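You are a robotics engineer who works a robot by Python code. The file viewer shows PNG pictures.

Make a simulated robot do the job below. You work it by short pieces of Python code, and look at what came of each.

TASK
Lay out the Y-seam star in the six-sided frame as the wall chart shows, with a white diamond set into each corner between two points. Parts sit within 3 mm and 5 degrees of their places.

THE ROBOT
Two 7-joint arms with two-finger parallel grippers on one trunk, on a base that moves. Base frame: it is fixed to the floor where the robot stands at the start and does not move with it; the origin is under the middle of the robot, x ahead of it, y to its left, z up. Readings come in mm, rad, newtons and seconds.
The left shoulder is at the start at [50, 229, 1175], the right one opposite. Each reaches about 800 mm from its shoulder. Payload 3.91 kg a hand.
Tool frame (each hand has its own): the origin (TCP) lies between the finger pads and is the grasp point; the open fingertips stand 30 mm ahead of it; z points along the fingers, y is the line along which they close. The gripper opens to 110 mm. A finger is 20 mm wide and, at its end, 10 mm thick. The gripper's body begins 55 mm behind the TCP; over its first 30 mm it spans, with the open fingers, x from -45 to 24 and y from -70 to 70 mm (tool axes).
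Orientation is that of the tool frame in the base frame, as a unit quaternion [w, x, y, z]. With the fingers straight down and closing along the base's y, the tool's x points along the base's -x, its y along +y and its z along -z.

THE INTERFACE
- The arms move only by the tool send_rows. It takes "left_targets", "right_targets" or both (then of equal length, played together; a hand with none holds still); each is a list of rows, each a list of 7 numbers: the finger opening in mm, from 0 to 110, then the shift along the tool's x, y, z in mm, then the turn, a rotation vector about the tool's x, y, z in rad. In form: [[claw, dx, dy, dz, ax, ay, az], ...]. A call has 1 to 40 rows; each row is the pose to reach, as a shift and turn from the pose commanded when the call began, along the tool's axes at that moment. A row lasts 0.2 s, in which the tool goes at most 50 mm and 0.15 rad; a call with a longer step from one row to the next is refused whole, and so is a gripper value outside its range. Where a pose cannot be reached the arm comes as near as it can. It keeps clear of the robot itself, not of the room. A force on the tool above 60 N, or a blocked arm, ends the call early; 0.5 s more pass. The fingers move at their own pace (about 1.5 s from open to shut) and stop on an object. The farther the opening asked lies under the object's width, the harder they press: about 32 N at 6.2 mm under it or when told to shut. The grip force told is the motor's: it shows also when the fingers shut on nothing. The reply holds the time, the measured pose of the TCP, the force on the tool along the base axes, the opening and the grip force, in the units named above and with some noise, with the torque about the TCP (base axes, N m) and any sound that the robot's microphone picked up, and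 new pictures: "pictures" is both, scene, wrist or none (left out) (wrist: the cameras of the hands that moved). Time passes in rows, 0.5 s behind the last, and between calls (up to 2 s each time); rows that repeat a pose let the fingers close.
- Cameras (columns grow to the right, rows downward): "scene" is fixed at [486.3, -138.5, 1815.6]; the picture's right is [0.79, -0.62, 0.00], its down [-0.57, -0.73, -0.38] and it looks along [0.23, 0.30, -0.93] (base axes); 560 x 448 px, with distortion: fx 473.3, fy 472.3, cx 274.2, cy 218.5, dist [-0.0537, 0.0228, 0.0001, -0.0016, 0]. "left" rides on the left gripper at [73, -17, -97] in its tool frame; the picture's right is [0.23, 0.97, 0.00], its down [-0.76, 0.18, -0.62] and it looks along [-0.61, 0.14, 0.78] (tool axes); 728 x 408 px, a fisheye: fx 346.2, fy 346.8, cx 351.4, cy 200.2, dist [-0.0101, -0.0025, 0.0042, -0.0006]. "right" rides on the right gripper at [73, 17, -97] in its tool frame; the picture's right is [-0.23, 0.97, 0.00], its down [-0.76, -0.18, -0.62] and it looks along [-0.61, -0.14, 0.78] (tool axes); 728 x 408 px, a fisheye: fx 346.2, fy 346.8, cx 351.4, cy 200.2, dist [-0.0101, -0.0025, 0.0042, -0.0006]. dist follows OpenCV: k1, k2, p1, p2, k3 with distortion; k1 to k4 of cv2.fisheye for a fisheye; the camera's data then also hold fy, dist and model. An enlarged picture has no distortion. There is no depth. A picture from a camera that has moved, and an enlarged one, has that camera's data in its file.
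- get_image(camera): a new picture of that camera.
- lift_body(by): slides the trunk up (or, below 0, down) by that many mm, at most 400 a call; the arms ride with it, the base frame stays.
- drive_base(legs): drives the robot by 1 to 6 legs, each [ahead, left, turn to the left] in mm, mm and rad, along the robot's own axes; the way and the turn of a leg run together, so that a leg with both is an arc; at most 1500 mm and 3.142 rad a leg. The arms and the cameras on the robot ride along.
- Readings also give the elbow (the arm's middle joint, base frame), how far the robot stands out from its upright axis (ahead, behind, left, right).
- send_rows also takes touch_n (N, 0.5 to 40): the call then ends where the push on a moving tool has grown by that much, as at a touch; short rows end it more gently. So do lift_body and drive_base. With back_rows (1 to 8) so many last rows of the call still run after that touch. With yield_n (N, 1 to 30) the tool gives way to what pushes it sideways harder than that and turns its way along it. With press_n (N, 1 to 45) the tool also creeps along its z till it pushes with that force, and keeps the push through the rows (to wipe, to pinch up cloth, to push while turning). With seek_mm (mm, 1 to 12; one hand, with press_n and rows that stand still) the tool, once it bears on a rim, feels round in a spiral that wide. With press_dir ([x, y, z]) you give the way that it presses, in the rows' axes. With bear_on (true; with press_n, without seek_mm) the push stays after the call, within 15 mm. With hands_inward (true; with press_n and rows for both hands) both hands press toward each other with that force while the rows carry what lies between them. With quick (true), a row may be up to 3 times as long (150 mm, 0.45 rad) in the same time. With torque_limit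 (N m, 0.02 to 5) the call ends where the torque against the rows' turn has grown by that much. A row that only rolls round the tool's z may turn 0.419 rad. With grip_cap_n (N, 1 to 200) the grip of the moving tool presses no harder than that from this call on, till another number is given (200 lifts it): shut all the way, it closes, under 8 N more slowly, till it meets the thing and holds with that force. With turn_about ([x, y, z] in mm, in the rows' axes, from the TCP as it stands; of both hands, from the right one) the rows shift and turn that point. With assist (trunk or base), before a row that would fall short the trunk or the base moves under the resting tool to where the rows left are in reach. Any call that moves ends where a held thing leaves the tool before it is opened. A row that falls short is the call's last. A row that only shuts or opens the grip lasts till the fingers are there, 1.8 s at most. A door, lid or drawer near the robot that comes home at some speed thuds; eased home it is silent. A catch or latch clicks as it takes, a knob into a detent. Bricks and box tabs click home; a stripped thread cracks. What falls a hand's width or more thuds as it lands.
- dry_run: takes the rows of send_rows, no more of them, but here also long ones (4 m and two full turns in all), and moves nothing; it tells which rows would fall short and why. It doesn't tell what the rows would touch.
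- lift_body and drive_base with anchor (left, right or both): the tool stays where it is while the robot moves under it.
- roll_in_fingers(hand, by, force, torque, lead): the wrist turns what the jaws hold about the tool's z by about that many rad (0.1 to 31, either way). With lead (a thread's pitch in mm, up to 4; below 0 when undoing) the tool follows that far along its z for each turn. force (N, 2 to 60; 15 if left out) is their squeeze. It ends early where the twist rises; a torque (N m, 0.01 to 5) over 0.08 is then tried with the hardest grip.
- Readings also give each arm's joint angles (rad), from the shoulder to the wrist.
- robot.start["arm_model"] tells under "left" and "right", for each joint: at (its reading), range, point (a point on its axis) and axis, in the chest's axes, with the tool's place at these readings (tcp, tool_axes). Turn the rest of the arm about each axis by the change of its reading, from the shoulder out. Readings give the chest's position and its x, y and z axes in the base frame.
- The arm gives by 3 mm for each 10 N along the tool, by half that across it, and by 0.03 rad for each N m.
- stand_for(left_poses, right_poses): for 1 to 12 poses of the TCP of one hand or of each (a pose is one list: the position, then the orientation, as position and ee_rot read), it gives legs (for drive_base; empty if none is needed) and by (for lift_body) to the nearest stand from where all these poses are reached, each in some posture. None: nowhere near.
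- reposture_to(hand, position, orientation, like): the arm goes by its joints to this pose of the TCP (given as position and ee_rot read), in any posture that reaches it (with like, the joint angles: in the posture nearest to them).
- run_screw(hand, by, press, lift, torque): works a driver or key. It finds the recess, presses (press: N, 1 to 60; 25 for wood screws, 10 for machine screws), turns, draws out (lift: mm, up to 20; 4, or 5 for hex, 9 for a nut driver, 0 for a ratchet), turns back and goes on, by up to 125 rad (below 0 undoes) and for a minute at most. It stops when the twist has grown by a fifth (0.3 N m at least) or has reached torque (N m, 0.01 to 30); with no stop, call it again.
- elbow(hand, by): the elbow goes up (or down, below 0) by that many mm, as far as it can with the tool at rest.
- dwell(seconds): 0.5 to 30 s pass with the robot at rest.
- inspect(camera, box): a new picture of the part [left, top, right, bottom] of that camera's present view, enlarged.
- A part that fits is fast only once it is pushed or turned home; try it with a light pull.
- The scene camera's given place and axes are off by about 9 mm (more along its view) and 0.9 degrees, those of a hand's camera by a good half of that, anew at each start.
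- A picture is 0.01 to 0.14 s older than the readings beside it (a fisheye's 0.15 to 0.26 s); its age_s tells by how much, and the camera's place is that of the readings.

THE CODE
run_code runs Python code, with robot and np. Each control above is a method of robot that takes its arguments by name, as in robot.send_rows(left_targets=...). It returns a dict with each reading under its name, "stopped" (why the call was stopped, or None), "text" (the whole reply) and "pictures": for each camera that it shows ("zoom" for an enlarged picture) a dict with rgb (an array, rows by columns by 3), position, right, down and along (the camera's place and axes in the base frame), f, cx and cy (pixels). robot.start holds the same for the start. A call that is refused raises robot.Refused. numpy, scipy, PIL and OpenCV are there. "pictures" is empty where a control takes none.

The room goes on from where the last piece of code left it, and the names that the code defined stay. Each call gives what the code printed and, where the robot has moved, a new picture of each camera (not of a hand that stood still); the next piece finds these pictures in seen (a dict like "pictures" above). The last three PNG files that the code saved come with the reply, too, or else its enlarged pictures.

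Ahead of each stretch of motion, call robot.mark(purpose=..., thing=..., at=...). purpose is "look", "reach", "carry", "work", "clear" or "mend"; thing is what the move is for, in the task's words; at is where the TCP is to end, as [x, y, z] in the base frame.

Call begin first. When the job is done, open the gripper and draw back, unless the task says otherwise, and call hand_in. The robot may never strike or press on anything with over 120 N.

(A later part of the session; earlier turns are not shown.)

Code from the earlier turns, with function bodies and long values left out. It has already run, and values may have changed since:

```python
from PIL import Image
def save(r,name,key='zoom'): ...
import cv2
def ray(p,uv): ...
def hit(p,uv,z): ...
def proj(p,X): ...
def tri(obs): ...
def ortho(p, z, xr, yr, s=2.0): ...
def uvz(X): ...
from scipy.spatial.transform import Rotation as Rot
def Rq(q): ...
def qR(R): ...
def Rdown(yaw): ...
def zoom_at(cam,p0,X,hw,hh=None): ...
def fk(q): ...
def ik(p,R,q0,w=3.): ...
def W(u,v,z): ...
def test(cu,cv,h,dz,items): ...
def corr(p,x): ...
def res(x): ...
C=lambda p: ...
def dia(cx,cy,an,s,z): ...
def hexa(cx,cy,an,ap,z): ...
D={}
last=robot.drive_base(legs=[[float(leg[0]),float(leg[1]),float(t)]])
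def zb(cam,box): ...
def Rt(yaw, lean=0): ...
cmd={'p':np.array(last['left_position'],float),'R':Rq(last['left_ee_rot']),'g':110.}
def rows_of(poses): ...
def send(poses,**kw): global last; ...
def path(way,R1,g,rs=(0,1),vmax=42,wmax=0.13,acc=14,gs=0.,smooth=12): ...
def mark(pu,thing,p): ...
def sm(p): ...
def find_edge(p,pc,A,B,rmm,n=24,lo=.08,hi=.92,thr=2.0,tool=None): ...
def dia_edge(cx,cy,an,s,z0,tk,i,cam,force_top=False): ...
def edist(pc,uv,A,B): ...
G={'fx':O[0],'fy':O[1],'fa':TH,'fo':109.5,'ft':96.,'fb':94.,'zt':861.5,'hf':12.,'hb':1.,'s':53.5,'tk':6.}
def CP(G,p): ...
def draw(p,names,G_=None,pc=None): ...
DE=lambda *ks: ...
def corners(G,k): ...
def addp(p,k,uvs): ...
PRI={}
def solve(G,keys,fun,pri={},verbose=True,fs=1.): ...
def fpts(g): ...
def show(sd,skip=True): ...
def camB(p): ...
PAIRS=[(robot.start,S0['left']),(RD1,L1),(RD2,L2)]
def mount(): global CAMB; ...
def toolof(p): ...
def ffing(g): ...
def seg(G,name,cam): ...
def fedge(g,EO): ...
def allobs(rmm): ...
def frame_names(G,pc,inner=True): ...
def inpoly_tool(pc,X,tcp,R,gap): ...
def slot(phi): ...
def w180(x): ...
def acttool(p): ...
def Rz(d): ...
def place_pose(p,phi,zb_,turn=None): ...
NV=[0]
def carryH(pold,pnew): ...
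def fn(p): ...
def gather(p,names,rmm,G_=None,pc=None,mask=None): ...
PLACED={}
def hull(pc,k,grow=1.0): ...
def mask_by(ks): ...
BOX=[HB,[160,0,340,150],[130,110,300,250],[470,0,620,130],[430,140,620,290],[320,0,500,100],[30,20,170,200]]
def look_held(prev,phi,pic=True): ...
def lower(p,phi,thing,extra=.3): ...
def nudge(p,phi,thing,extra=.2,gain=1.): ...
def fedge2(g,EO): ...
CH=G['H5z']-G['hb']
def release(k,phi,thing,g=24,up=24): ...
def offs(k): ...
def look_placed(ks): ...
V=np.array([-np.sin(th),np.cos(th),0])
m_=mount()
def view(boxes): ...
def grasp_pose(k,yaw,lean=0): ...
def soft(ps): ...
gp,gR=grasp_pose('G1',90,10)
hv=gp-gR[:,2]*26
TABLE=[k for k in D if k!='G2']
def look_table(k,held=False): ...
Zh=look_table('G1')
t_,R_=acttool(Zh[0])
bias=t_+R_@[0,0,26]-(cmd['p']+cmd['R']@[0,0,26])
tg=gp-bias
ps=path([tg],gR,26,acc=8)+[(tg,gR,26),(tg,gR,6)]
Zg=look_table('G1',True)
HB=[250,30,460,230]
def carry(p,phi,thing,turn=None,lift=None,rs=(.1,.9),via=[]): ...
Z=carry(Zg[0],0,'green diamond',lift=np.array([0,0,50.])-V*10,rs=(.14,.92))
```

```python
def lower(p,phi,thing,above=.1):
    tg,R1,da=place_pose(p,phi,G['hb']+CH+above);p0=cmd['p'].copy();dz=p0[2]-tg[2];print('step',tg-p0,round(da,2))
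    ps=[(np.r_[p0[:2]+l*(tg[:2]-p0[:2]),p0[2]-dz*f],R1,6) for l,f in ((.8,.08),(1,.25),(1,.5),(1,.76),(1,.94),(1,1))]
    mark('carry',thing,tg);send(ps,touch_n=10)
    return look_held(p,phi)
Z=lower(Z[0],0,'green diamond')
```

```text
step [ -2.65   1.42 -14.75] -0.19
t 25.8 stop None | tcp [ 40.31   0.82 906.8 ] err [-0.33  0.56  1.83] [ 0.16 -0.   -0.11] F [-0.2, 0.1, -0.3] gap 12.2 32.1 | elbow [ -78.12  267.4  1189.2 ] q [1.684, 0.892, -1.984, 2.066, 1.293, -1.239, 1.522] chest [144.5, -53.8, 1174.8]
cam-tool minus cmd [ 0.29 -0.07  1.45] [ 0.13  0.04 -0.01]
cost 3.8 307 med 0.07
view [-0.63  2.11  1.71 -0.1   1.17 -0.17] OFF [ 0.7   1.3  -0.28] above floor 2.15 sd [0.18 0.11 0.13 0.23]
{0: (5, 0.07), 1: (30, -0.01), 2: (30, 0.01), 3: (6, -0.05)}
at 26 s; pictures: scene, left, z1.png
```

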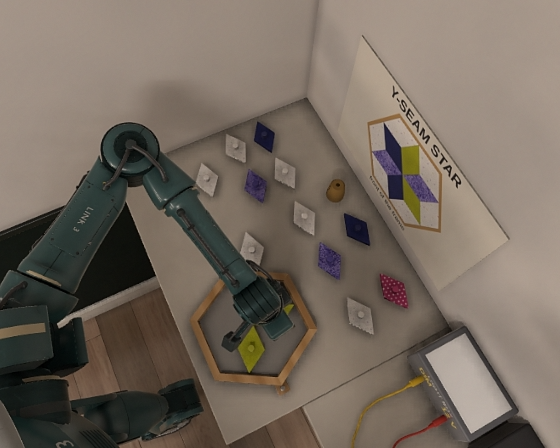

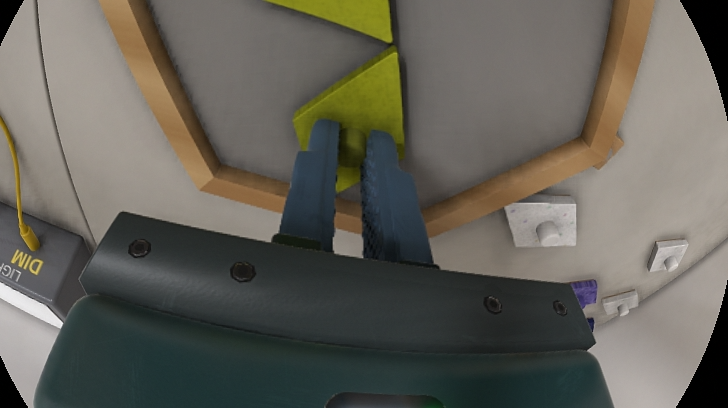

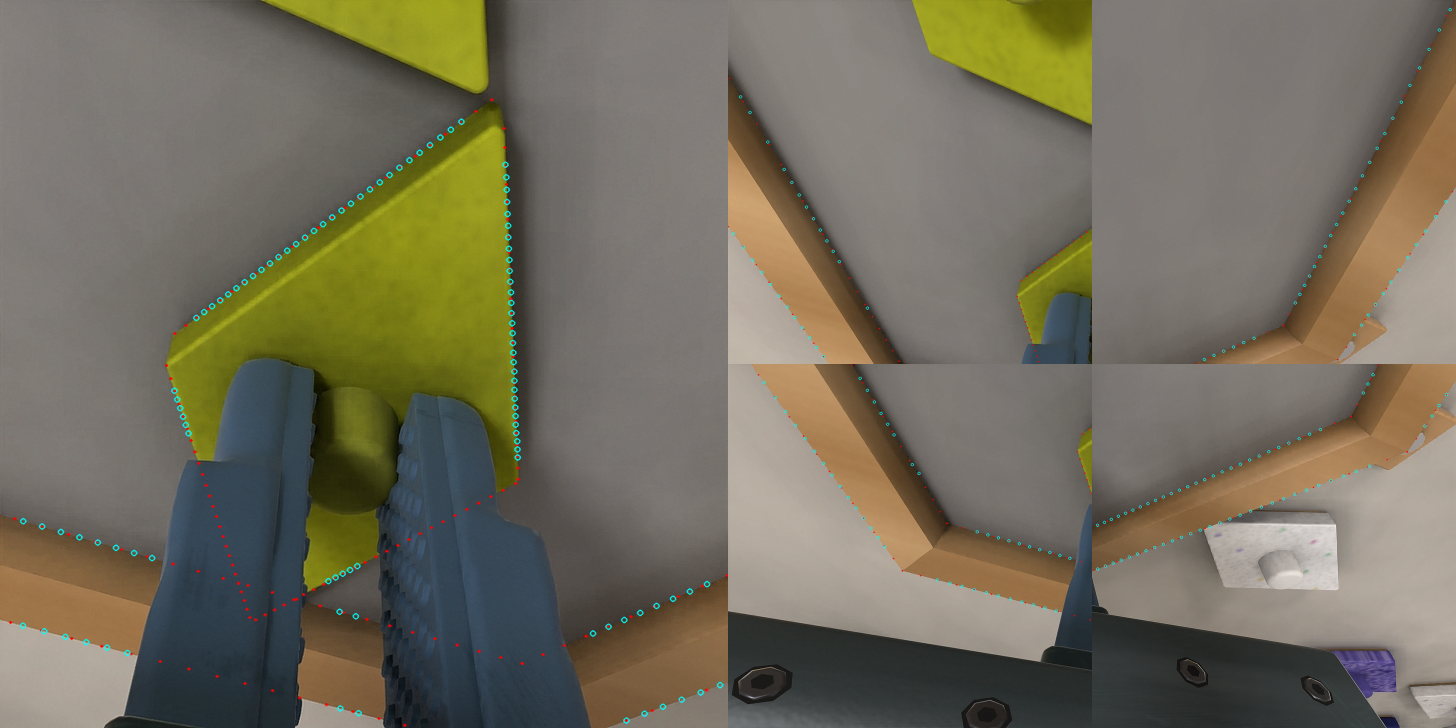

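```python
def rest(s=.5):
    global last
    last=robot.dwell(seconds=s);print('rest t',last['time'],'err',np.array(last['left_position'])-cmd['p'],'F',last['left_force'],'chest',last['chest position'],last['robot x, y, heading'])
rest(.6);Z=look_held(Z[0],0)
```

```text
rest t 26.4 err [-0.33  0.56  1.83] F [0.8, 0.3, 0.3] chest [144.5, -53.8, 1174.8] [146.1, -55.2, -0.369]
cam-tool minus cmd [ 0.21 -0.05  1.46] [ 0.14  0.09 -0.01]
cost 3.0 309 med 0.06
view [-0.53  0.89  0.75 -0.84  0.69  0.29] OFF [-0.83  1.15 -0.31] above floor 1.95 sd [0.18 0.11 0.13 0.23]
{0: (5, 0.06), 1: (30, -0.0), 2: (30, 0.01), 3: (6, -0.05)}
at 26 s; pictures: scene, z1.png
```

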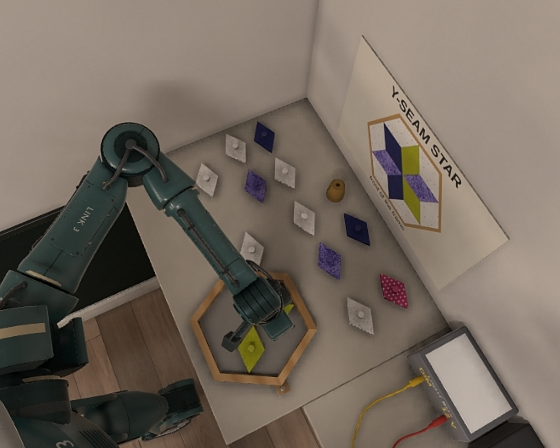

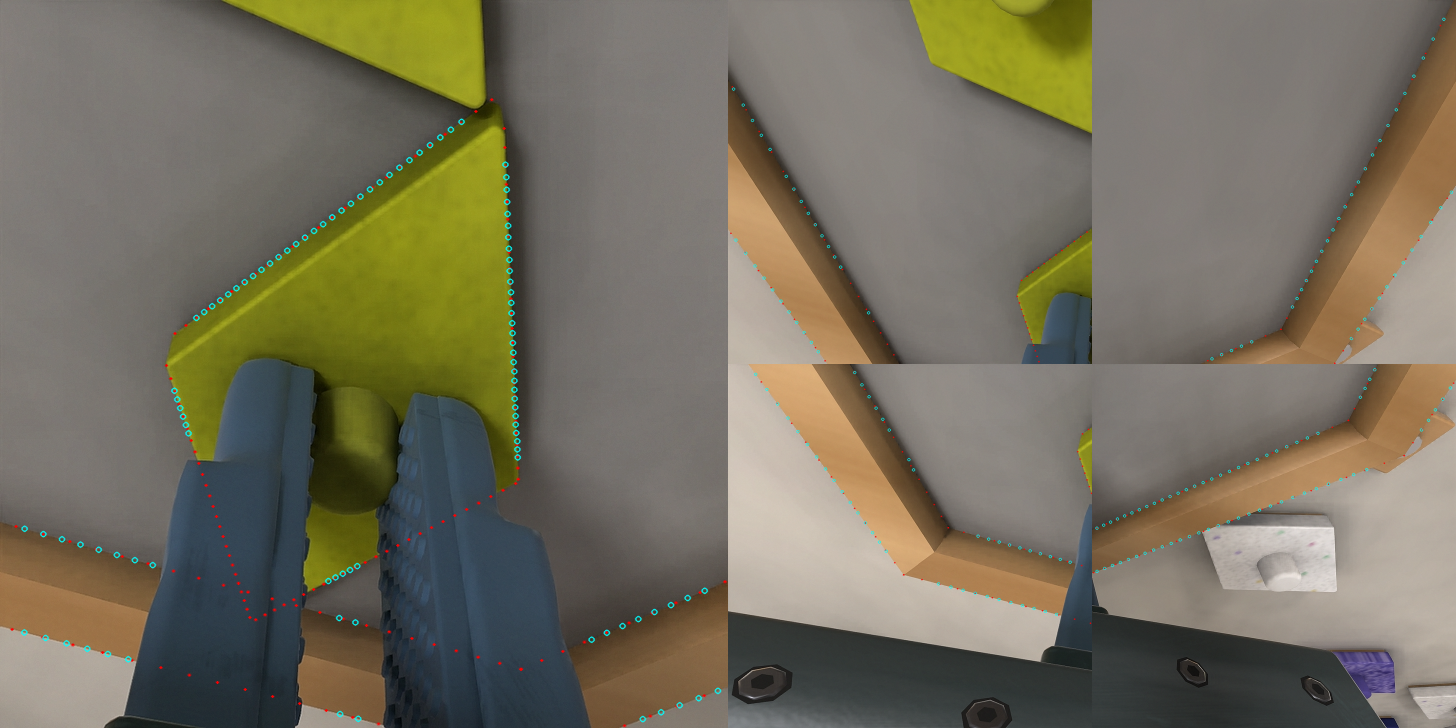

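```python
def nudge(p,phi,thing,dz=None):
    tg,R1,da=place_pose(p,phi,G['hb']+CH+.1);p0=cmd['p'].copy()
    if dz is not None: tg[2]=p0[2]+dz
    print('step',tg-p0,round(da,2))
    mark('carry',thing,tg);send([(tg,R1,6)]*3)
    return look_held(p,phi)
def hoff(phi):
    xy,an=slot(phi);return np.hypot(G['Hx']-xy[0],G['Hy']-xy[1]),abs(w180(G['Ha']-an)),G['Hz']-G['hb']-CH
def good(phi,t=.6):
    d,a_,h=hoff(phi);return d<t and a_<.7 and abs(h)<.8
def release(k,phi,thing,g=24,up=22):
    for c_ in 'xya': G[k+c_]=G['H'+c_]
    G[k+'z']=G['hb']+CH;PLACED[k]=phi;TABLE.remove(k)
    p0,R=cmd['p'].copy(),cmd['R']
    mark('clear',thing,p0+[0,0,up]);send([(p0,R,g),(p0+[0,0,up*.3],R,g),(p0+[0,0,up*.8],R,g),(p0+[0,0,up],R,g)])
Z=nudge(Z[0],0,'green diamond',dz=.2)
if good(0): release('G1',0,'green diamond');Zp=look_placed(['G1','G2'])
```

```text
step [ 0.83 -1.17  0.2 ] 0.31
t 27.0 stop None | tcp [ 42.7   -0.81 907.1 ] err [ 0.84 -0.37  1.93] [0.33 0.12 0.28] F [-0.4, 0.4, 2.9] gap 12.2 32.1 | elbow [ -77.52  265.08 1189.6 ] q [1.682, 0.887, -1.983, 2.059, 1.297, -1.243, 1.529] chest [144.3, -53.7, 1174.8]
cam-tool minus cmd [1.54 0.93 2.24] [0.22 0.05 0.19]
cost 2.3 313 med 0.07
view [-0.72 -0.79  0.39 -0.23  1.39  0.67] OFF [-0.05  0.72  0.2 ] above floor 1.84 sd [0.18 0.11 0.13 0.23]
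{0: (5, 0.06), 1: (30, -0.0), 2: (30, 0.01), 3: (6, -0.04)}
at 27 s; pictures: scene, z1.png
```

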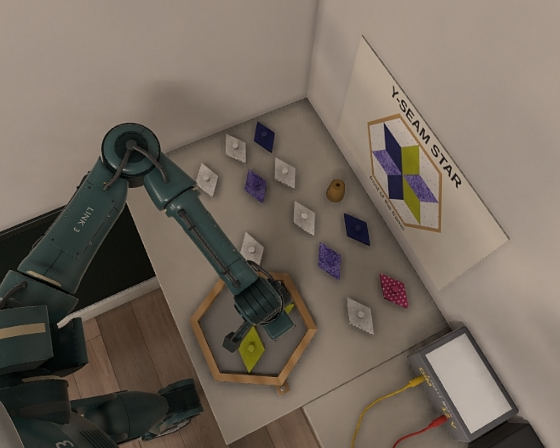

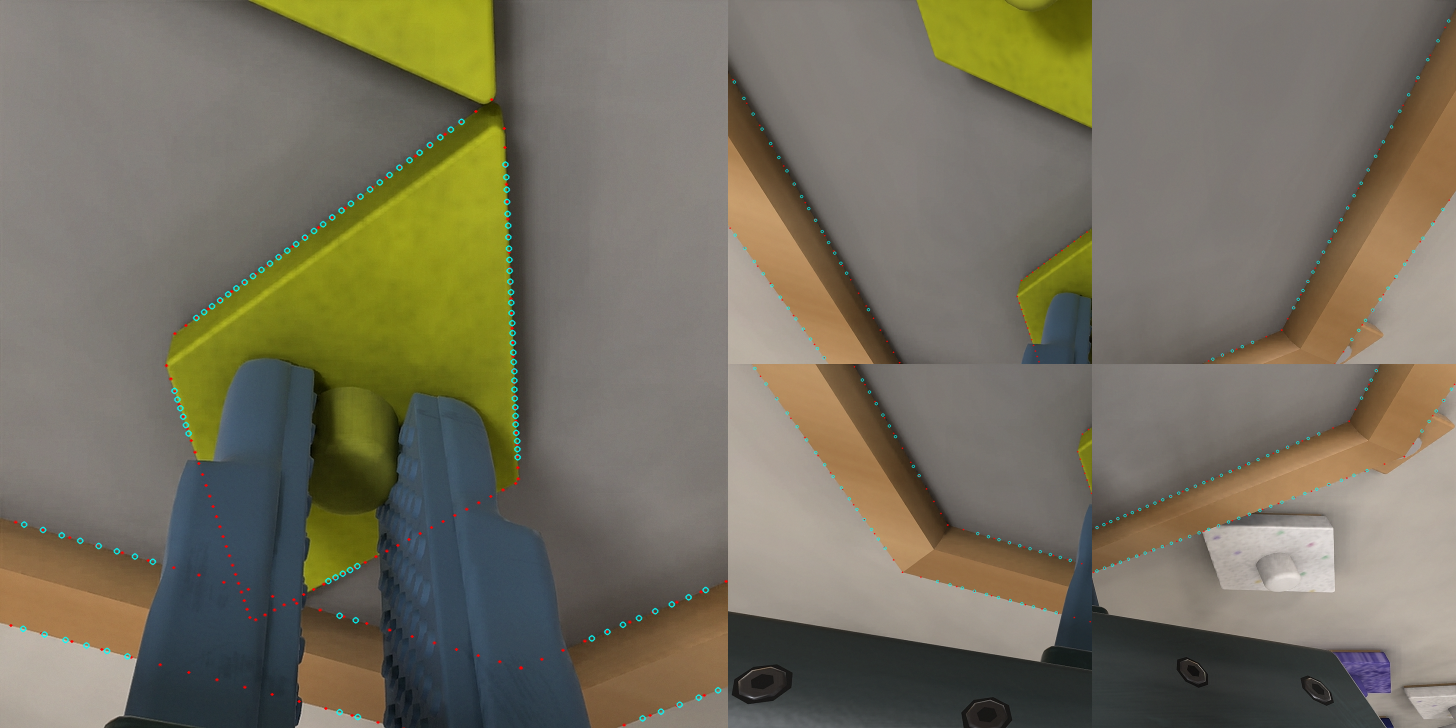

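```python
release('G1',0,'green diamond');Zp=look_placed(['G1','G2'])
def reachable(p,R):
    return robot.dry_run(left_targets=rows_of([(p,R,30)]))['text']
for k,yaw,lean in (('P2',0,0),('P1',0,0),('N1',85,14),('N1',80,16),('N2',-25,0),('N2',-25,8),('N2',0,0),('W3',0,0),('W2',90,10),('W6',0,0)):
    print(k,yaw,lean,reachable(*grasp_pose(k,yaw,lean)))
```

```text
t 28.5 stop None | tcp [ 43.     0.17 926.8 ] err [ 1.34  0.53 -0.37] [0.33 0.12 0.28] F [-0.2, -0.7, 0.2] gap 24.3 0.0 | elbow [ -82.69  267.76 1196.  ] q [1.719, 0.906, -1.955, 2.079, 1.342, -1.283, 1.511] chest [144.5, -53.8, 1174.8]
cam-tool minus cmd [ 0.04  1.47 -0.21] [0.38 0.04 0.26]
cost 2.8 259 med 0.06
G1 [0.63 0.04 0.45]
G2 [ 0.52  0.12 -0.38]
P2 0 0 every row is in reach
P1 0 0 every row is in reach
N1 85 14 every row is in reach
N1 80 16 every row is in reach
N2 -25 0 left hand would fall short: row 1 (row 1: the arm is stretched; short by 12.0 mm and 0.017 rad; no clear posture reaches the last pose from here; it does with the base 100.0 mm ahead and 0.0 to the left; it does with the tool turned by [0.07, -0.524, 0.0] rad about the base axes; with assist the robot looks for a place from which the rows are in reach)
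N2 -25 8 every row is in reach
N2 0 0 left hand would fall short: row 1 (row 1: the arm is stretched; short by 12.0 mm and 0.017 rad; no clear posture reaches the last pose from here; it does with the base 100.0 mm ahead and 0.0 to the left; it does with the tool turned by [0.279, -0.436, 0.0] rad about the base axes; with assist the robot looks for a place from which the rows are in reach)
W3 0 0 every row is in reach
W2 90 10 every row is in reach
W6 0 0 every row is in reach
at 29 s; pictures: scene, left, z1.png
```

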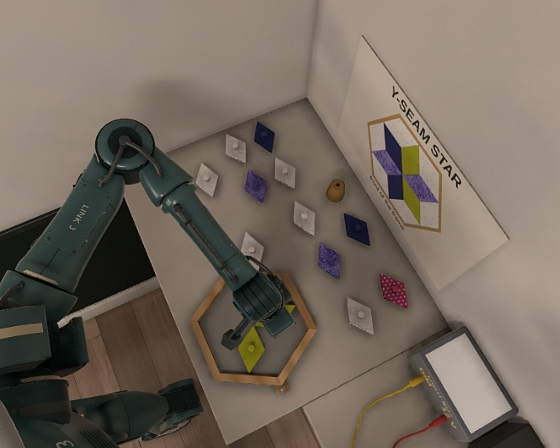

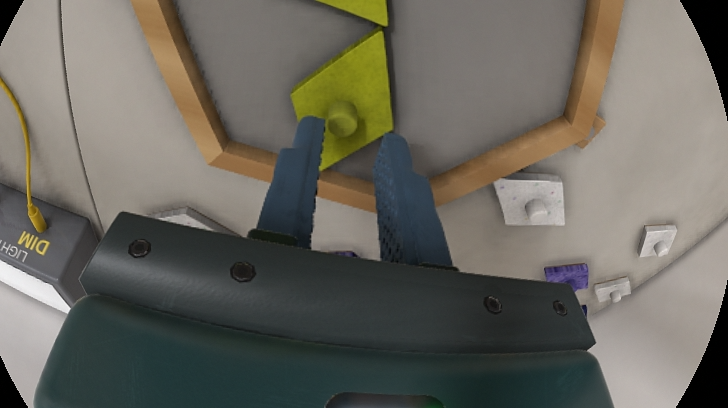

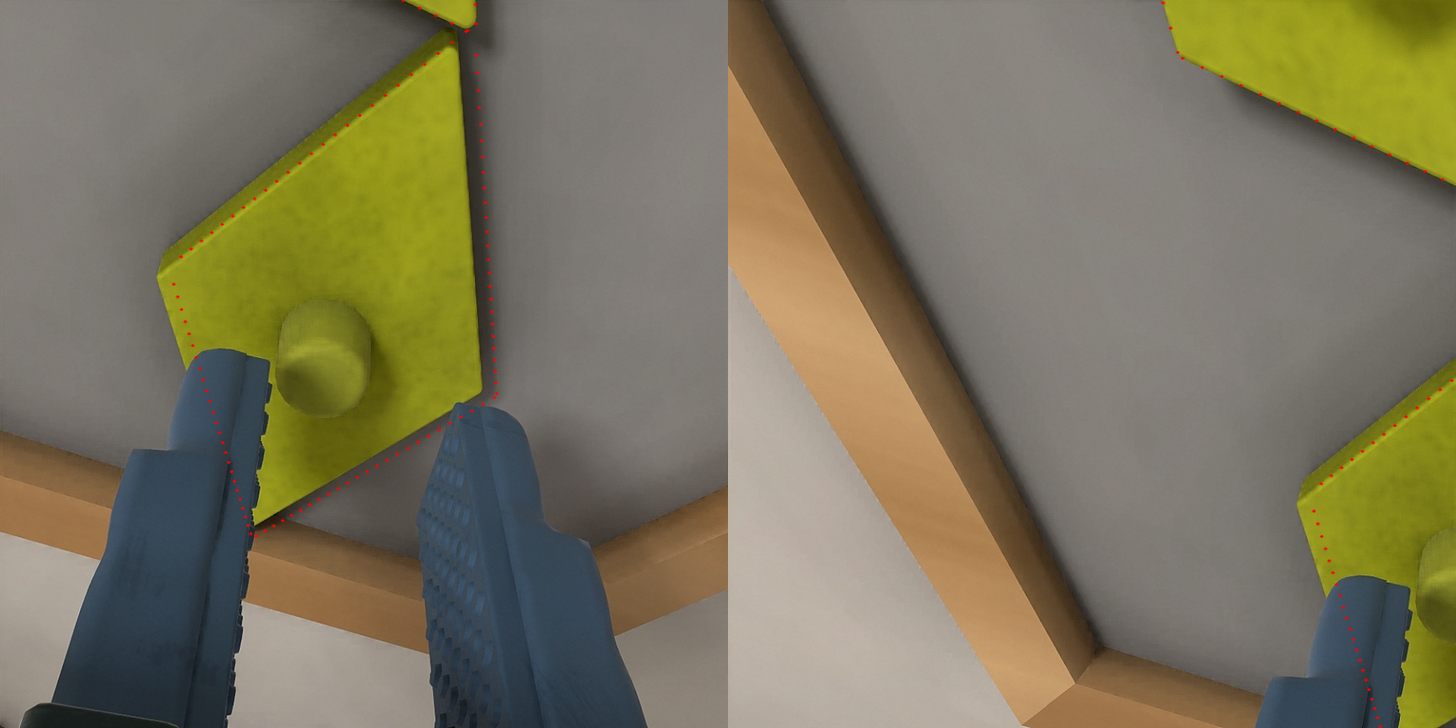

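```python
def refit(Z,k,rs=(3.5,1.5,.6)):
    for rmm in rs:
        EO=[]
        for p in Z[:6]: EO+=gather(p,DE(k),rmm,mask=mask_by(PLACED))
        solve(G,[k+c_ for c_ in 'xya'],lambda g:fedge(g,EO),verbose=rmm<1,fs=3 if rmm>2 else 1)
    print(k,offs(k))
refit(Zp,'G1')
for p in (Z[0],Zp[0]):
    t_,R_=acttool(p);print(uvz(t_+R_@[0,0,26]),[round(G[p['view']+str(j)],2) for j in range(6)])
print(uvz([G['G1x'],G['G1y'],0]),uvz([G['Hx'],G['Hy'],0]))
Image.fromarray(np.hstack([draw(Zp[0],DE('G1','G2')),draw(Zp[5],DE('G1','G2'))])).save('z1.png')
print(last['text'])
```

```text
cost 0.5 93 med 0.06
G1 [ 0.27 -2.48  0.39]
[[ 47.55   0.76 880.99]] [np.float64(-0.72), np.float64(-0.79), np.float64(0.39), np.float64(-0.23), np.float64(1.39), np.float64(0.67)]
[[ 47.41   2.09 901.77]] [np.float64(0.08), np.float64(1.42), np.float64(0.88), np.float64(0.69), np.float64(-1.24), np.float64(-1.42)]
[[48.25 -2.37  0.  ]] [[47.27  0.69  0.  ]]
time: 28.5
left_position: [613.9, -3.1, 926.8]
left_ee_rot: [0.086, 0.033, 0.996, 0.0]
left_force: [-0.2, -0.7, 0.2]
left_torque: [0.01, 0.01, 0.0]
left_finger_gap: 24.3
left_grasp_force: 0.0
left_joint angles: [1.719, 0.906, -1.955, 2.079, 1.342, -1.283, 1.511]
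left_elbow: [546.7, 284.8, 1196.0]
right_position: [484.5, -293.8, 1157.2]
right_ee_rot: [0.0, 0.183, 0.983, 0.0]
right_force: [-0.5, 0.4, 0.8]
right_torque: [0.01, 0.03, -0.01]
right_finger_gap: 109.9
right_grasp_force: 0.0
right_joint angles: [1.817, 0.543, -1.312, 1.789, -1.265, 1.892, -1.817]
right_elbow: [306.3, -516.4, 1248.3]
left joints allow a turn about the tool's z of: [4.538, -1.571]
trunk travel left (down, up): [-393.0, 110.0]
robot x, y, heading: [146.1, -55.2, -0.369]
stands out: [456.0, 295.0, 528.0, 437.0]
chest position: [144.5, -53.8, 1174.8]
chest axes: [[0.9337, -0.3579, 0.0], [0.3579, 0.9337, 0.0], [0.0, 0.0, 1.0]]
at 29 s; pictures: z1.png
```

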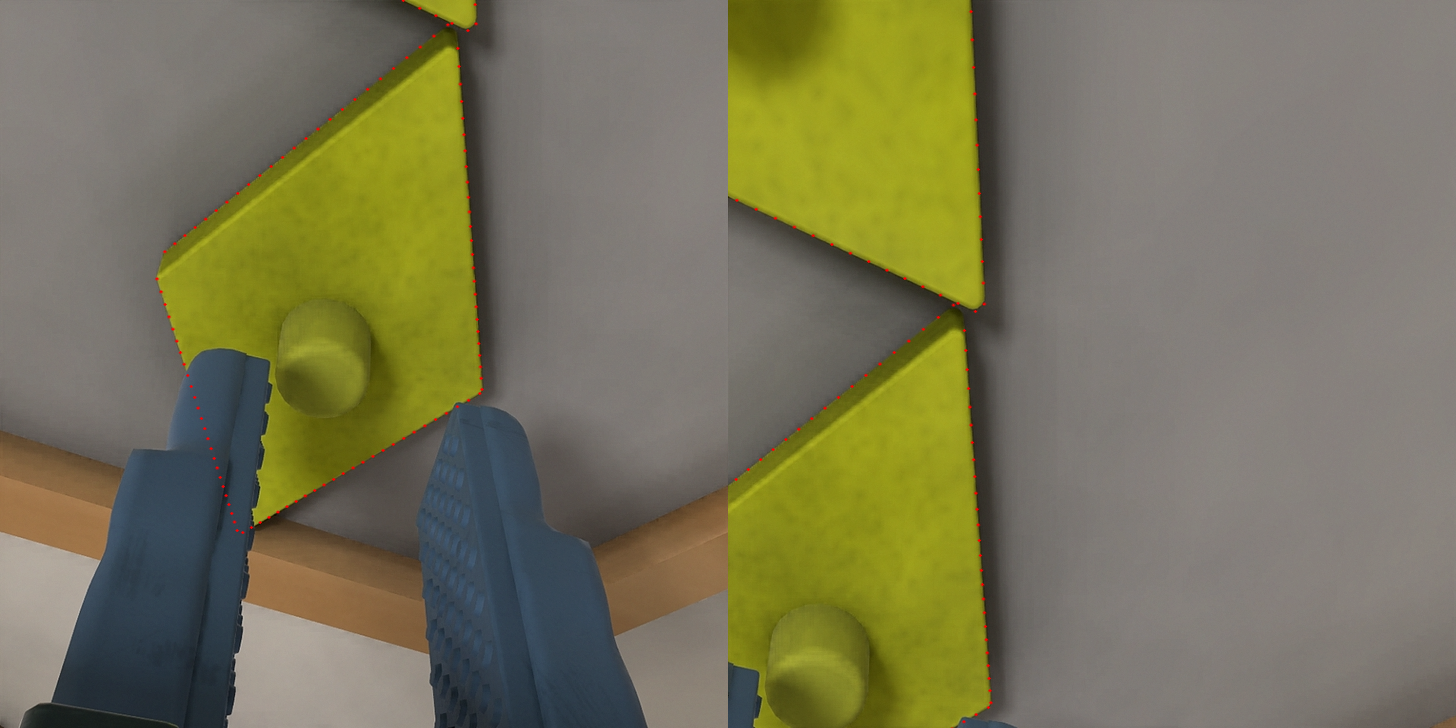

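```python
p0=seen['left'] if 'left' in seen else robot.get_image(camera='left')['pictures']['left']
q1=zb('left',[490,165,570,235]);q2=zb('left',[635,220,685,265])
pr=robot.get_image(camera='right')['pictures']['right'];q3=zoom_at('right',pr,[G['W4x'],G['W4y'],865],25)
Image.fromarray(np.clip(np.hstack([q1['rgb'],q2['rgb'],q3['rgb']])*1.4,0,255).astype(np.uint8)).save('z1.png')
```

```text
at 29 s; pictures: none, as the robot has not moved
```

View /workdir/runs/start0/z1.png

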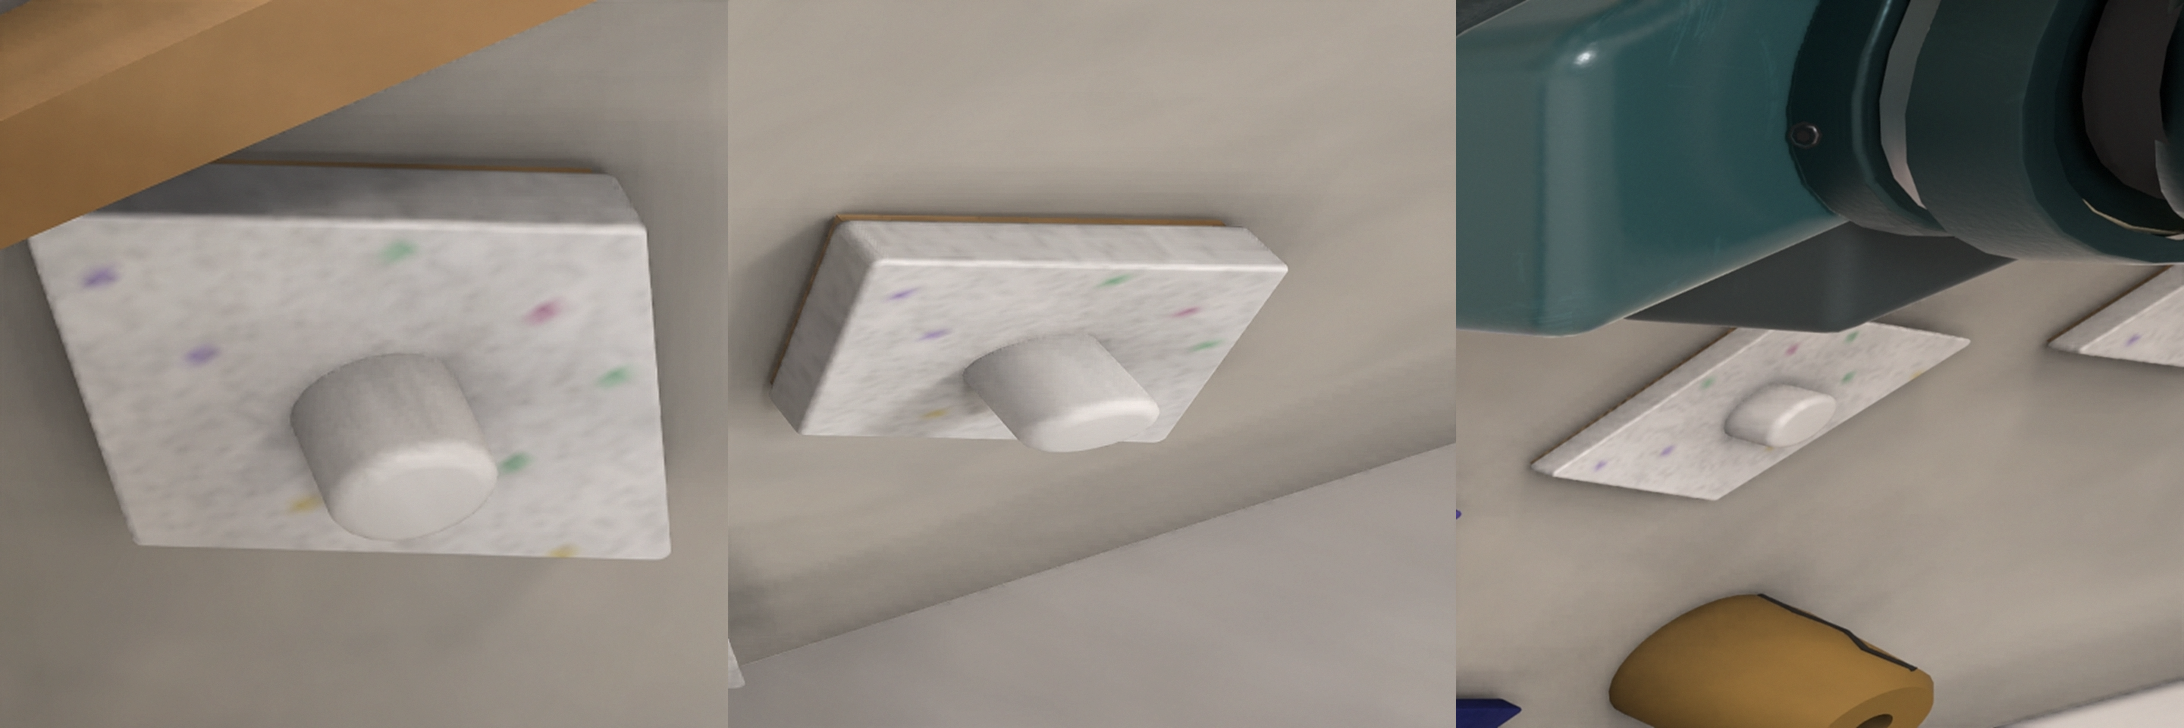

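```python
p0,R=cmd['p'].copy(),cmd['R'];tg=p0-[0,0,20.2]
mark('mend','green diamond',tg)
send([(p0+(tg-p0)*f,R,24) for f in(.25,.65,.92,1)]+[(tg,R,6)]*2,grip_cap_n=14)
def look_held(prev,phi,first=1.0):
    v,Z=view(BOX);vk=[v+str(j) for j in range(6)]
    for rmm in (3.5,1.4):
        EO=[]
        for p in Z: EO+=gather(p,[n for n in fn(p) if n[0]=='fo'],rmm)
        solve(G,vk,lambda g:fedge(g,EO),PRI,verbose=False)
    if prev is not None: carryH(prev,Z[0])
    for rmm in (first,.9,.5):
        EO=gather(Z[0],DE('H'),rmm)
        for p in Z: EO+=gather(p,fn(p),.7,mask=mask_by(['H',*PLACED]))
        sd=solve(G,vk+['Hx','Hy','Ha','Hz'],lambda g:fedge(g,EO),{**PRI,'Hz':(G['Hz'],.5)},verbose=rmm<.6)
    xy,an=slot(phi);t_,R_=acttool(Z[0])
    print('view',np.array([G[k] for k in vk]),'OFF',np.array([G['Hx']-xy[0],G['Hy']-xy[1],w180(G['Ha']-an)]),'height',round(G['Hz']-G['hb']-CH,2),'act-cmd',t_+R_@[0,0,35]-cmd['p']-cmd['R']@[0,0,35],'in tool',R_.T@(np.array([G['Hx'],G['Hy'],G['zt']+G['Hz']+G['tk']])-t_))
    print({nm[1]:(len(uv),round(float(np.median(edist(CP(G,p),uv,*seg(G,nm,CP(G,p)['position'])))),2)) for p,nm,uv in EO if nm[0]=='H'})
    Z[0]['EO']=EO;ims=[]
    for p in Z:
        im=draw(p,fn(p)+DE('H'))
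        for q,nm,uv in EO:
            if q is p:
                for u_ in uv: cv2.circle(im,(int(u_[0]*16),int(u_[1]*16)),40,(0,255,255),1,cv2.LINE_AA,4)
        ims.append(im)
    sm_=[cv2.resize(i,(364,364),interpolation=cv2.INTER_AREA) for i in ims[1:5]]
    Image.fromarray(np.hstack([ims[0],np.vstack(sm_[:2]),np.vstack(sm_[2:])])).save('z3.png')
    return Z
for c_ in 'xyaz': G['H'+c_]=G['G1'+c_]
del PLACED['G1'];TABLE.append('G1')
Z=look_held(None,0,3.5)
```

```text
t 30.6 stop None | tcp [ 41.69   0.1  907.1 ] err [0.04 0.73 0.13] [-0.11  0.25  0.13] F [0.7, 0.1, 0.0] gap 12.9 12.0 | elbow [ -79.67  264.62 1188.7 ] q [1.672, 0.895, -1.967, 2.059, 1.297, -1.248, 1.52] chest [144.5, -53.8, 1174.8]
cam-tool minus cmd [1.6  0.53 0.93] [-0.    0.22  0.14]
cost 1.6 310 med 0.05
view [-0.07 -0.2   1.03 -0.22  1.39 -0.06] OFF [0.5  0.98 0.38] height -0.01 act-cmd [2.11 0.75 0.09] in tool [ 1.64 -0.04 32.74]
{0: (7, 0.02), 1: (30, -0.0), 2: (30, 0.0), 3: (5, -0.02)}
at 31 s; pictures: scene, left, z3.png
```

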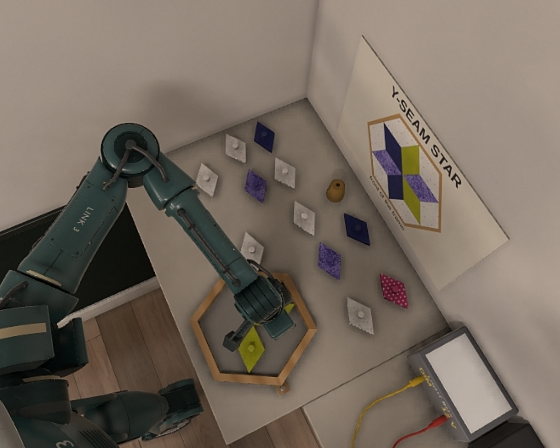

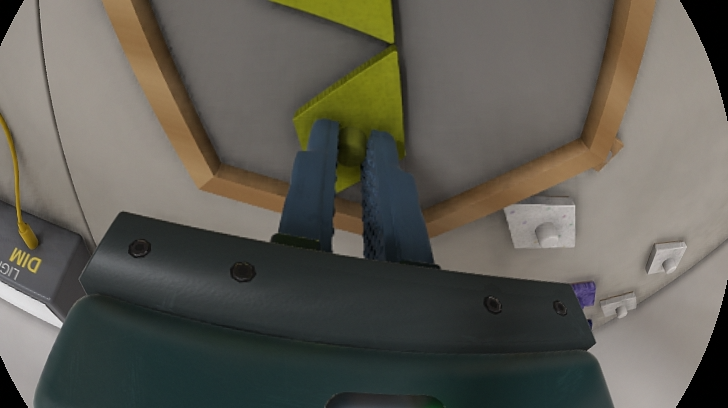

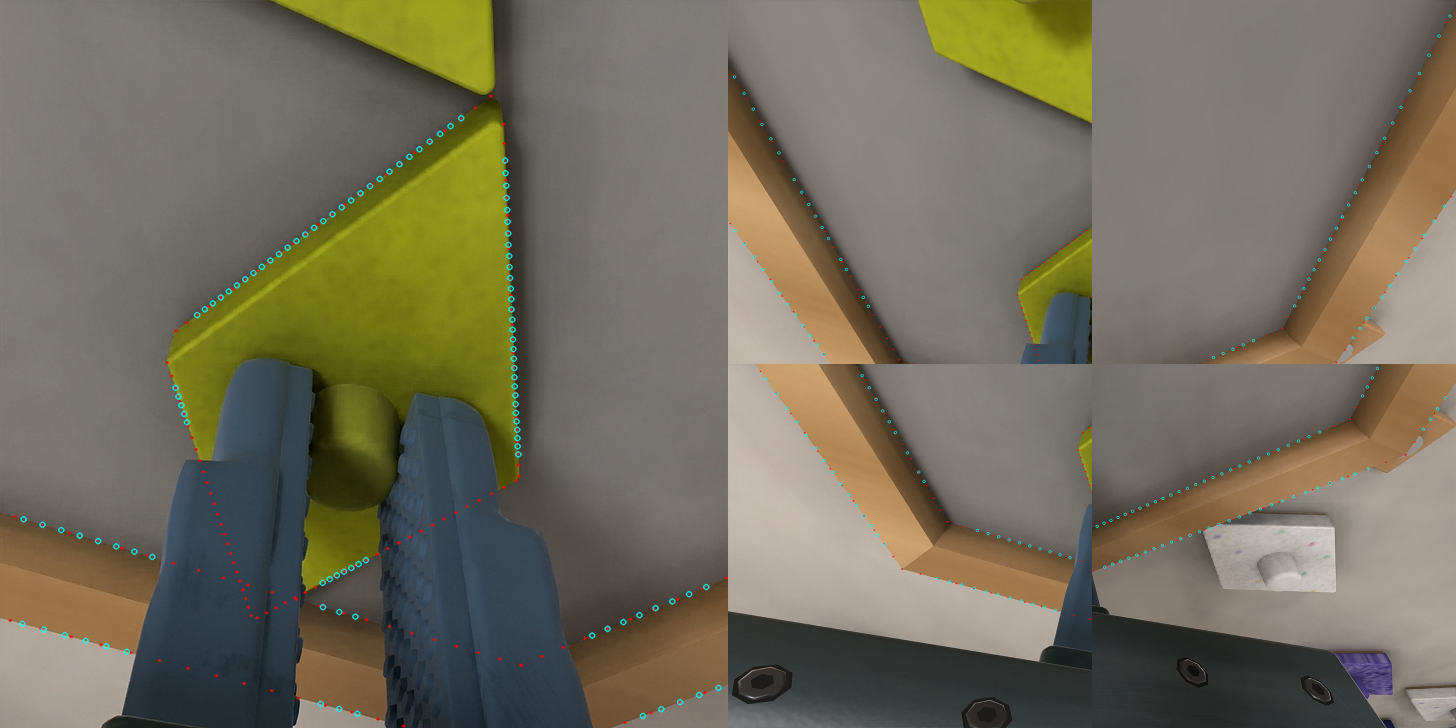

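```python
def release(k,phi,thing,g=17.5,up=22):
    for c_ in 'xya': G[k+c_]=G['H'+c_]
    G[k+'z']=G['hb']+CH;PLACED[k]=phi;TABLE.remove(k)
    p0,R=cmd['p'].copy(),cmd['R']
    mark('clear',thing,p0+[0,0,up]);send([(p0,R,g),(p0+[0,0,2.5],R,23),(p0+[0,0,up*.45],R,28),(p0+[0,0,up*.85],R,28),(p0+[0,0,up],R,28)])
def look_placed(ks):
    v,Z=view(BOX)
    for rmm in (4,1.4,.7):
        EO=[]
        for p in Z: EO+=gather(p,[n for n in fn(p) if n[0]=='fo' or rmm<1],rmm,mask=mask_by(PLACED))
        solve(G,[v+str(j) for j in range(6)],lambda g:fedge(g,EO),PRI,verbose=rmm<1)
    for k in ks: refit(Z,k,(2.5,1.2,.5))
    Image.fromarray(np.hstack([draw(p,DE(*ks)) for p in (Z[0],Z[5])])).save('z4.png')
    return Z
tg,R1,da=place_pose(Z[0],0,G['Hz']);tg[2]=cmd['p'][2]
mark('mend','green diamond',tg);send([(tg,R1,6)]*2)
Z=look_held(Z[0],0)
release('G1',0,'green diamond');Zp=look_placed(['G1','G2'])
```

```text
t 31.1 stop None | tcp [ 42.49  -0.76 907.5 ] err [1.14 0.68 0.53] [0.05 0.24 0.06] F [0.6, -0.5, 0.3] gap 12.9 12.0 | elbow [ -79.67  264.62 1188.7 ] q [1.672, 0.894, -1.967, 2.059, 1.297, -1.246, 1.515] chest [144.5, -53.7, 1174.8]
cam-tool minus cmd [ 2.53  0.05 -0.12] [0.06 0.2  0.04]
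cost 5.3 319 med 0.07
view [ 0.81  0.53  0.14  0.    6.29 -6.09] OFF [0.49 0.99 0.35] height 0.0 act-cmd [2.61 1.76 0.1 ] in tool [ 1.64 -0.04 32.74]
{0: (7, 0.02), 1: (30, -0.0), 2: (30, 0.0), 3: (5, -0.02)}
t 32.6 stop None | tcp [ 42.33  -0.99 928.1 ] err [ 0.94  0.48 -0.87] [ 0.06  0.24 -0.06] F [-0.1, 0.0, 0.0] gap 28.3 0.1 | elbow [ -82.03  268.51 1202.5 ] q [1.74, 0.901, -1.965, 2.077, 1.36, -1.276, 1.499] chest [145.6, -54.3, 1171.5]
cam-tool minus cmd [2.1  1.1  0.12] [-0.01  0.23 -0.04]
cost 2.9 245 med 0.07
cost 0.5 88 med 0.06
G1 [-0.12  0.19 -0.18]
cost 0.1 29 med 0.03
G2 [ 0.56  0.16 -0.37]
at 33 s; pictures: scene, left, z3.png, z4.png
```

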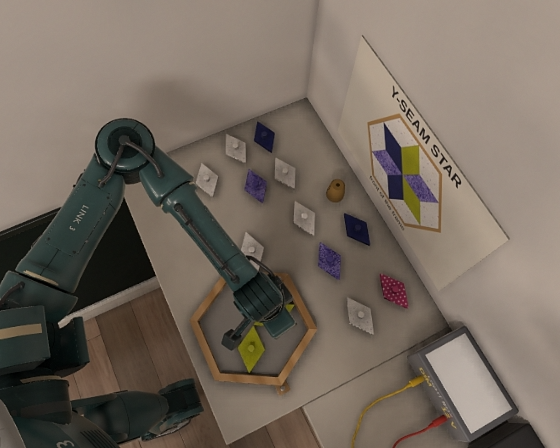

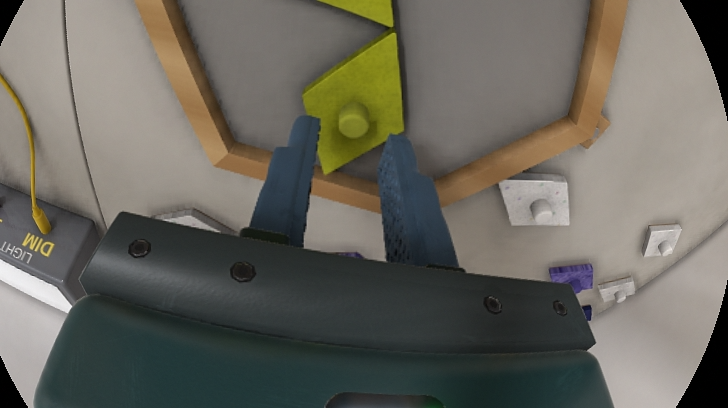

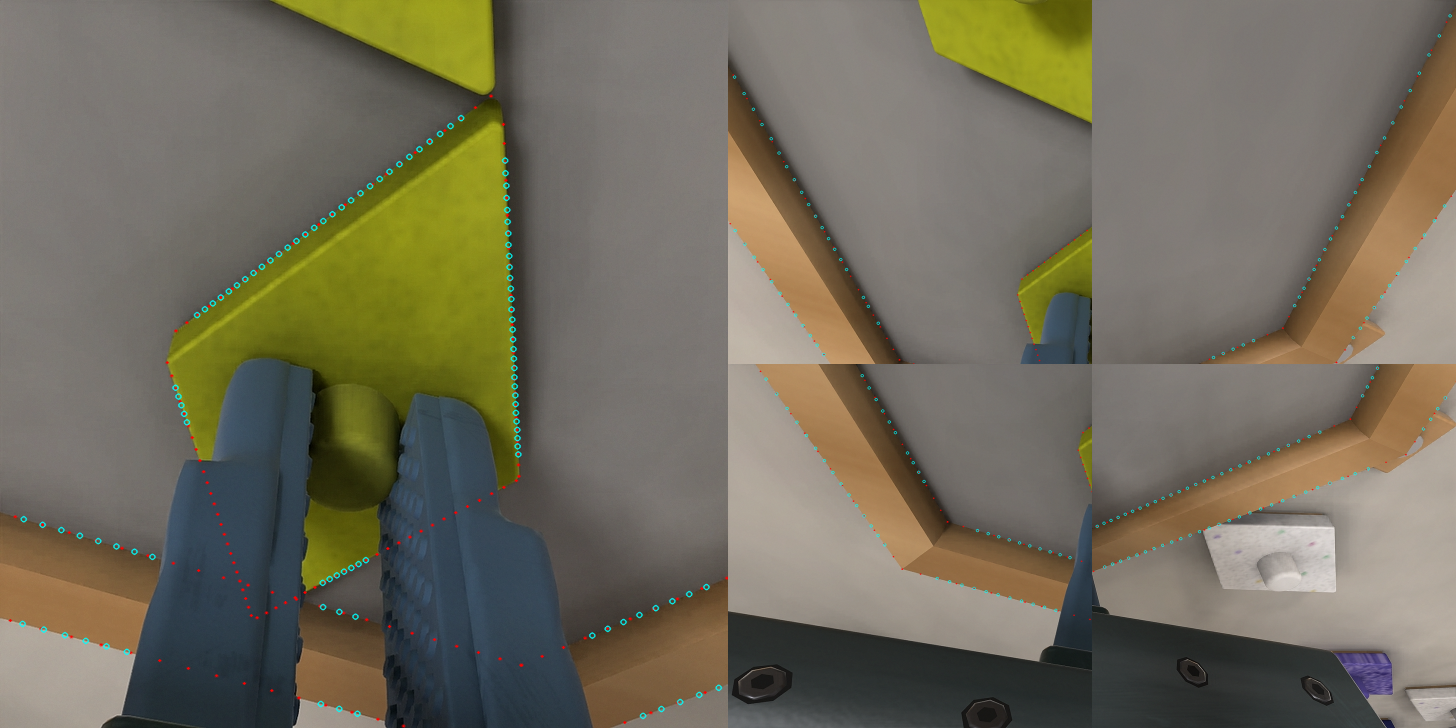

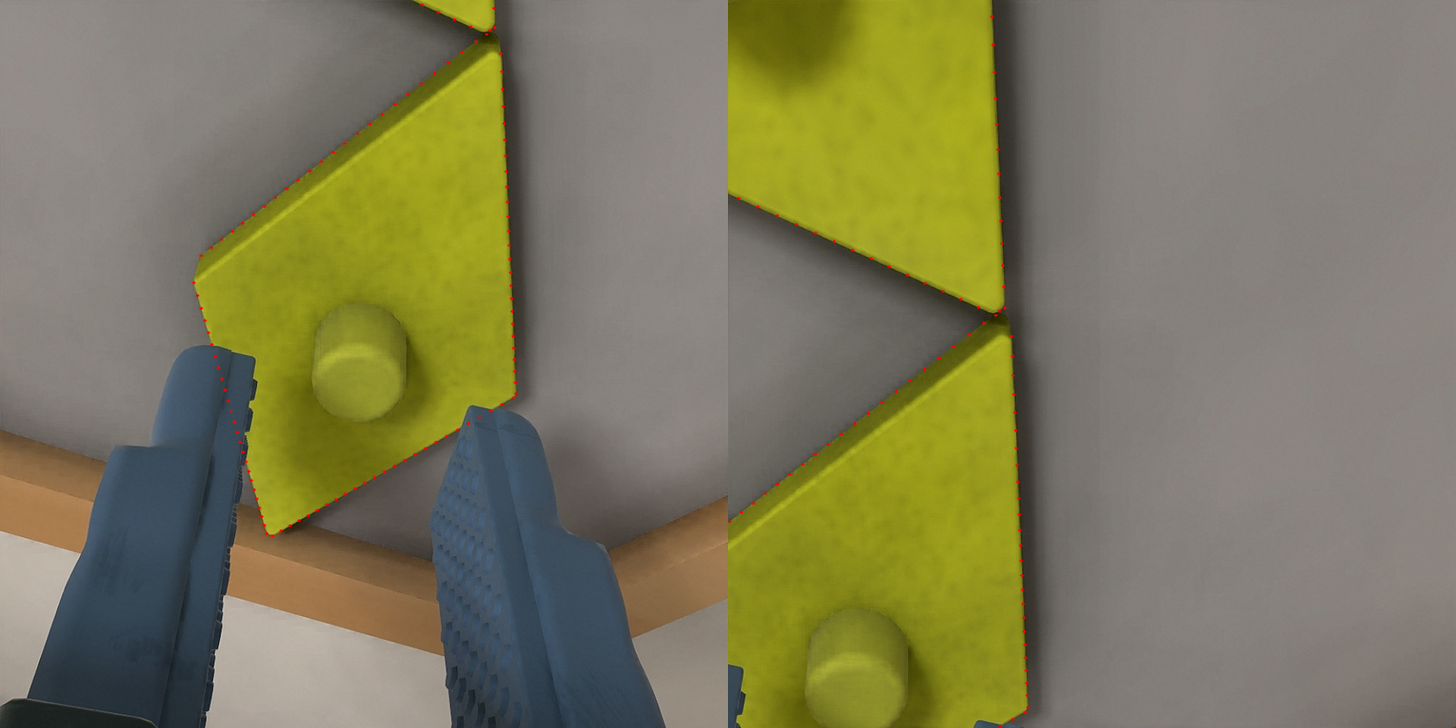

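```python
def grasp_pose(k,yaw,lean=0):
    R=Rt(yaw,lean);return np.array([G[k+'x'],G[k+'y'],G['zt']+G['tk']+3.3+.11*lean+4])-R@[0,0,26],R
def pick(k,yaw,thing,lean=0,bias=(1.,.2,.7),rs=(.03,.85),via=[],h=36):
    gp,gR=grasp_pose(k,yaw,lean);tg=gp-np.array(bias)
    d=(tg-cmd['p'])*[1,1,0];d/=np.linalg.norm(d)
    ps=soft(path([cmd['p']+[0,0,14]+d*14,*via,tg-gR[:,2]*h,tg],gR,30,rs=rs,wmax=.14,smooth=10))+[(tg,gR,6)]
    d=robot.dry_run(left_targets=rows_of(ps))['text'];print(len(ps),d);assert d.startswith('every')
    mark('reach',thing,gp);send(ps,grip_cap_n=20)
    assert last['stopped'] is None and 11<last['left_finger_gap']<15
    return look_table(k,True)
def carry(p,phi,thing,turn=None,lift=None,rs=(.12,.88),via=[],bias=(1.5,.2,.8)):
    tg,R1,da=place_pose(p,phi,20,turn);tg=tg+(acttool(p)[0]-cmd['p'])-np.array(bias)
    up=cmd['p']+(np.array([0,0,48.]) if lift is None else lift)
    ps=soft(path([up,*via,tg+[0,0,29],tg],R1,6,rs=rs,wmax=.14));ps+=[ps[-1]]*2
    d=robot.dry_run(left_targets=rows_of(ps))['text'];print(len(ps),'turn',round(da,1),d);assert d.startswith('every')
    mark('carry',thing,tg-[0,0,13]);send(ps)
    return look_held(p,phi)
Zg=pick('P2',-2,'purple diamond')
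Z=carry(Zg[0],-60,'purple diamond')
```

```text
10 every row is in reach
t 35.8 stop None | tcp [204.69  52.81 898.5 ] err [-0.12 -0.58 -2.35] [0.01 0.11 0.  ] F [0.2, 0.1, 2.8] gap 12.7 16.4 | elbow [ -38.53  206.82 1166.9 ] q [1.581, 0.67, -1.883, 1.166, 1.703, -1.295, 0.595] chest [145.4, -54.3, 1171.1]
cam-tool minus cmd [ 0.41 -0.45 -0.53] [ 0.01  0.07 -0.06]
cost 7.3 254 med 0.16
['H', 'W3', 'W4', 'W6'] [  0.78  -0.2    1.16  -1.31   1.75  -0.73 783.93  15.87  76.18] top centre in tool [ 0.31 -0.05 31.13]
13 turn 31.8 every row is in reach
t 38.5 stop None | tcp [ 23.01 -41.81 918.7 ] err [ 0.35 -0.45  0.12] [0.   0.   0.05] F [0.8, 0.0, 0.5] gap 12.7 18.7 | elbow [ -55.94  232.87 1199.4 ] q [1.7, 0.763, -1.955, 1.979, 1.543, -1.267, 1.88] chest [145.2, -53.4, 1175.1]
cam-tool minus cmd [ 1.73 -0.05  0.47] [0.13 0.13 0.18]
cost 3.1 357 med 0.07
view [-0.72  0.09  0.83 -0.23  0.36 -0.17] OFF [ 0.98 -0.37 -0.01] height 12.84 act-cmd [ 2.53 -0.22 -0.11] in tool [ 0.35  0.06 31.09]
{0: (30, -0.0), 1: (30, -0.01), 2: (15, 0.03), 3: (11, -0.04)}
at 39 s; pictures: scene, left, z2.png, z3.png
```

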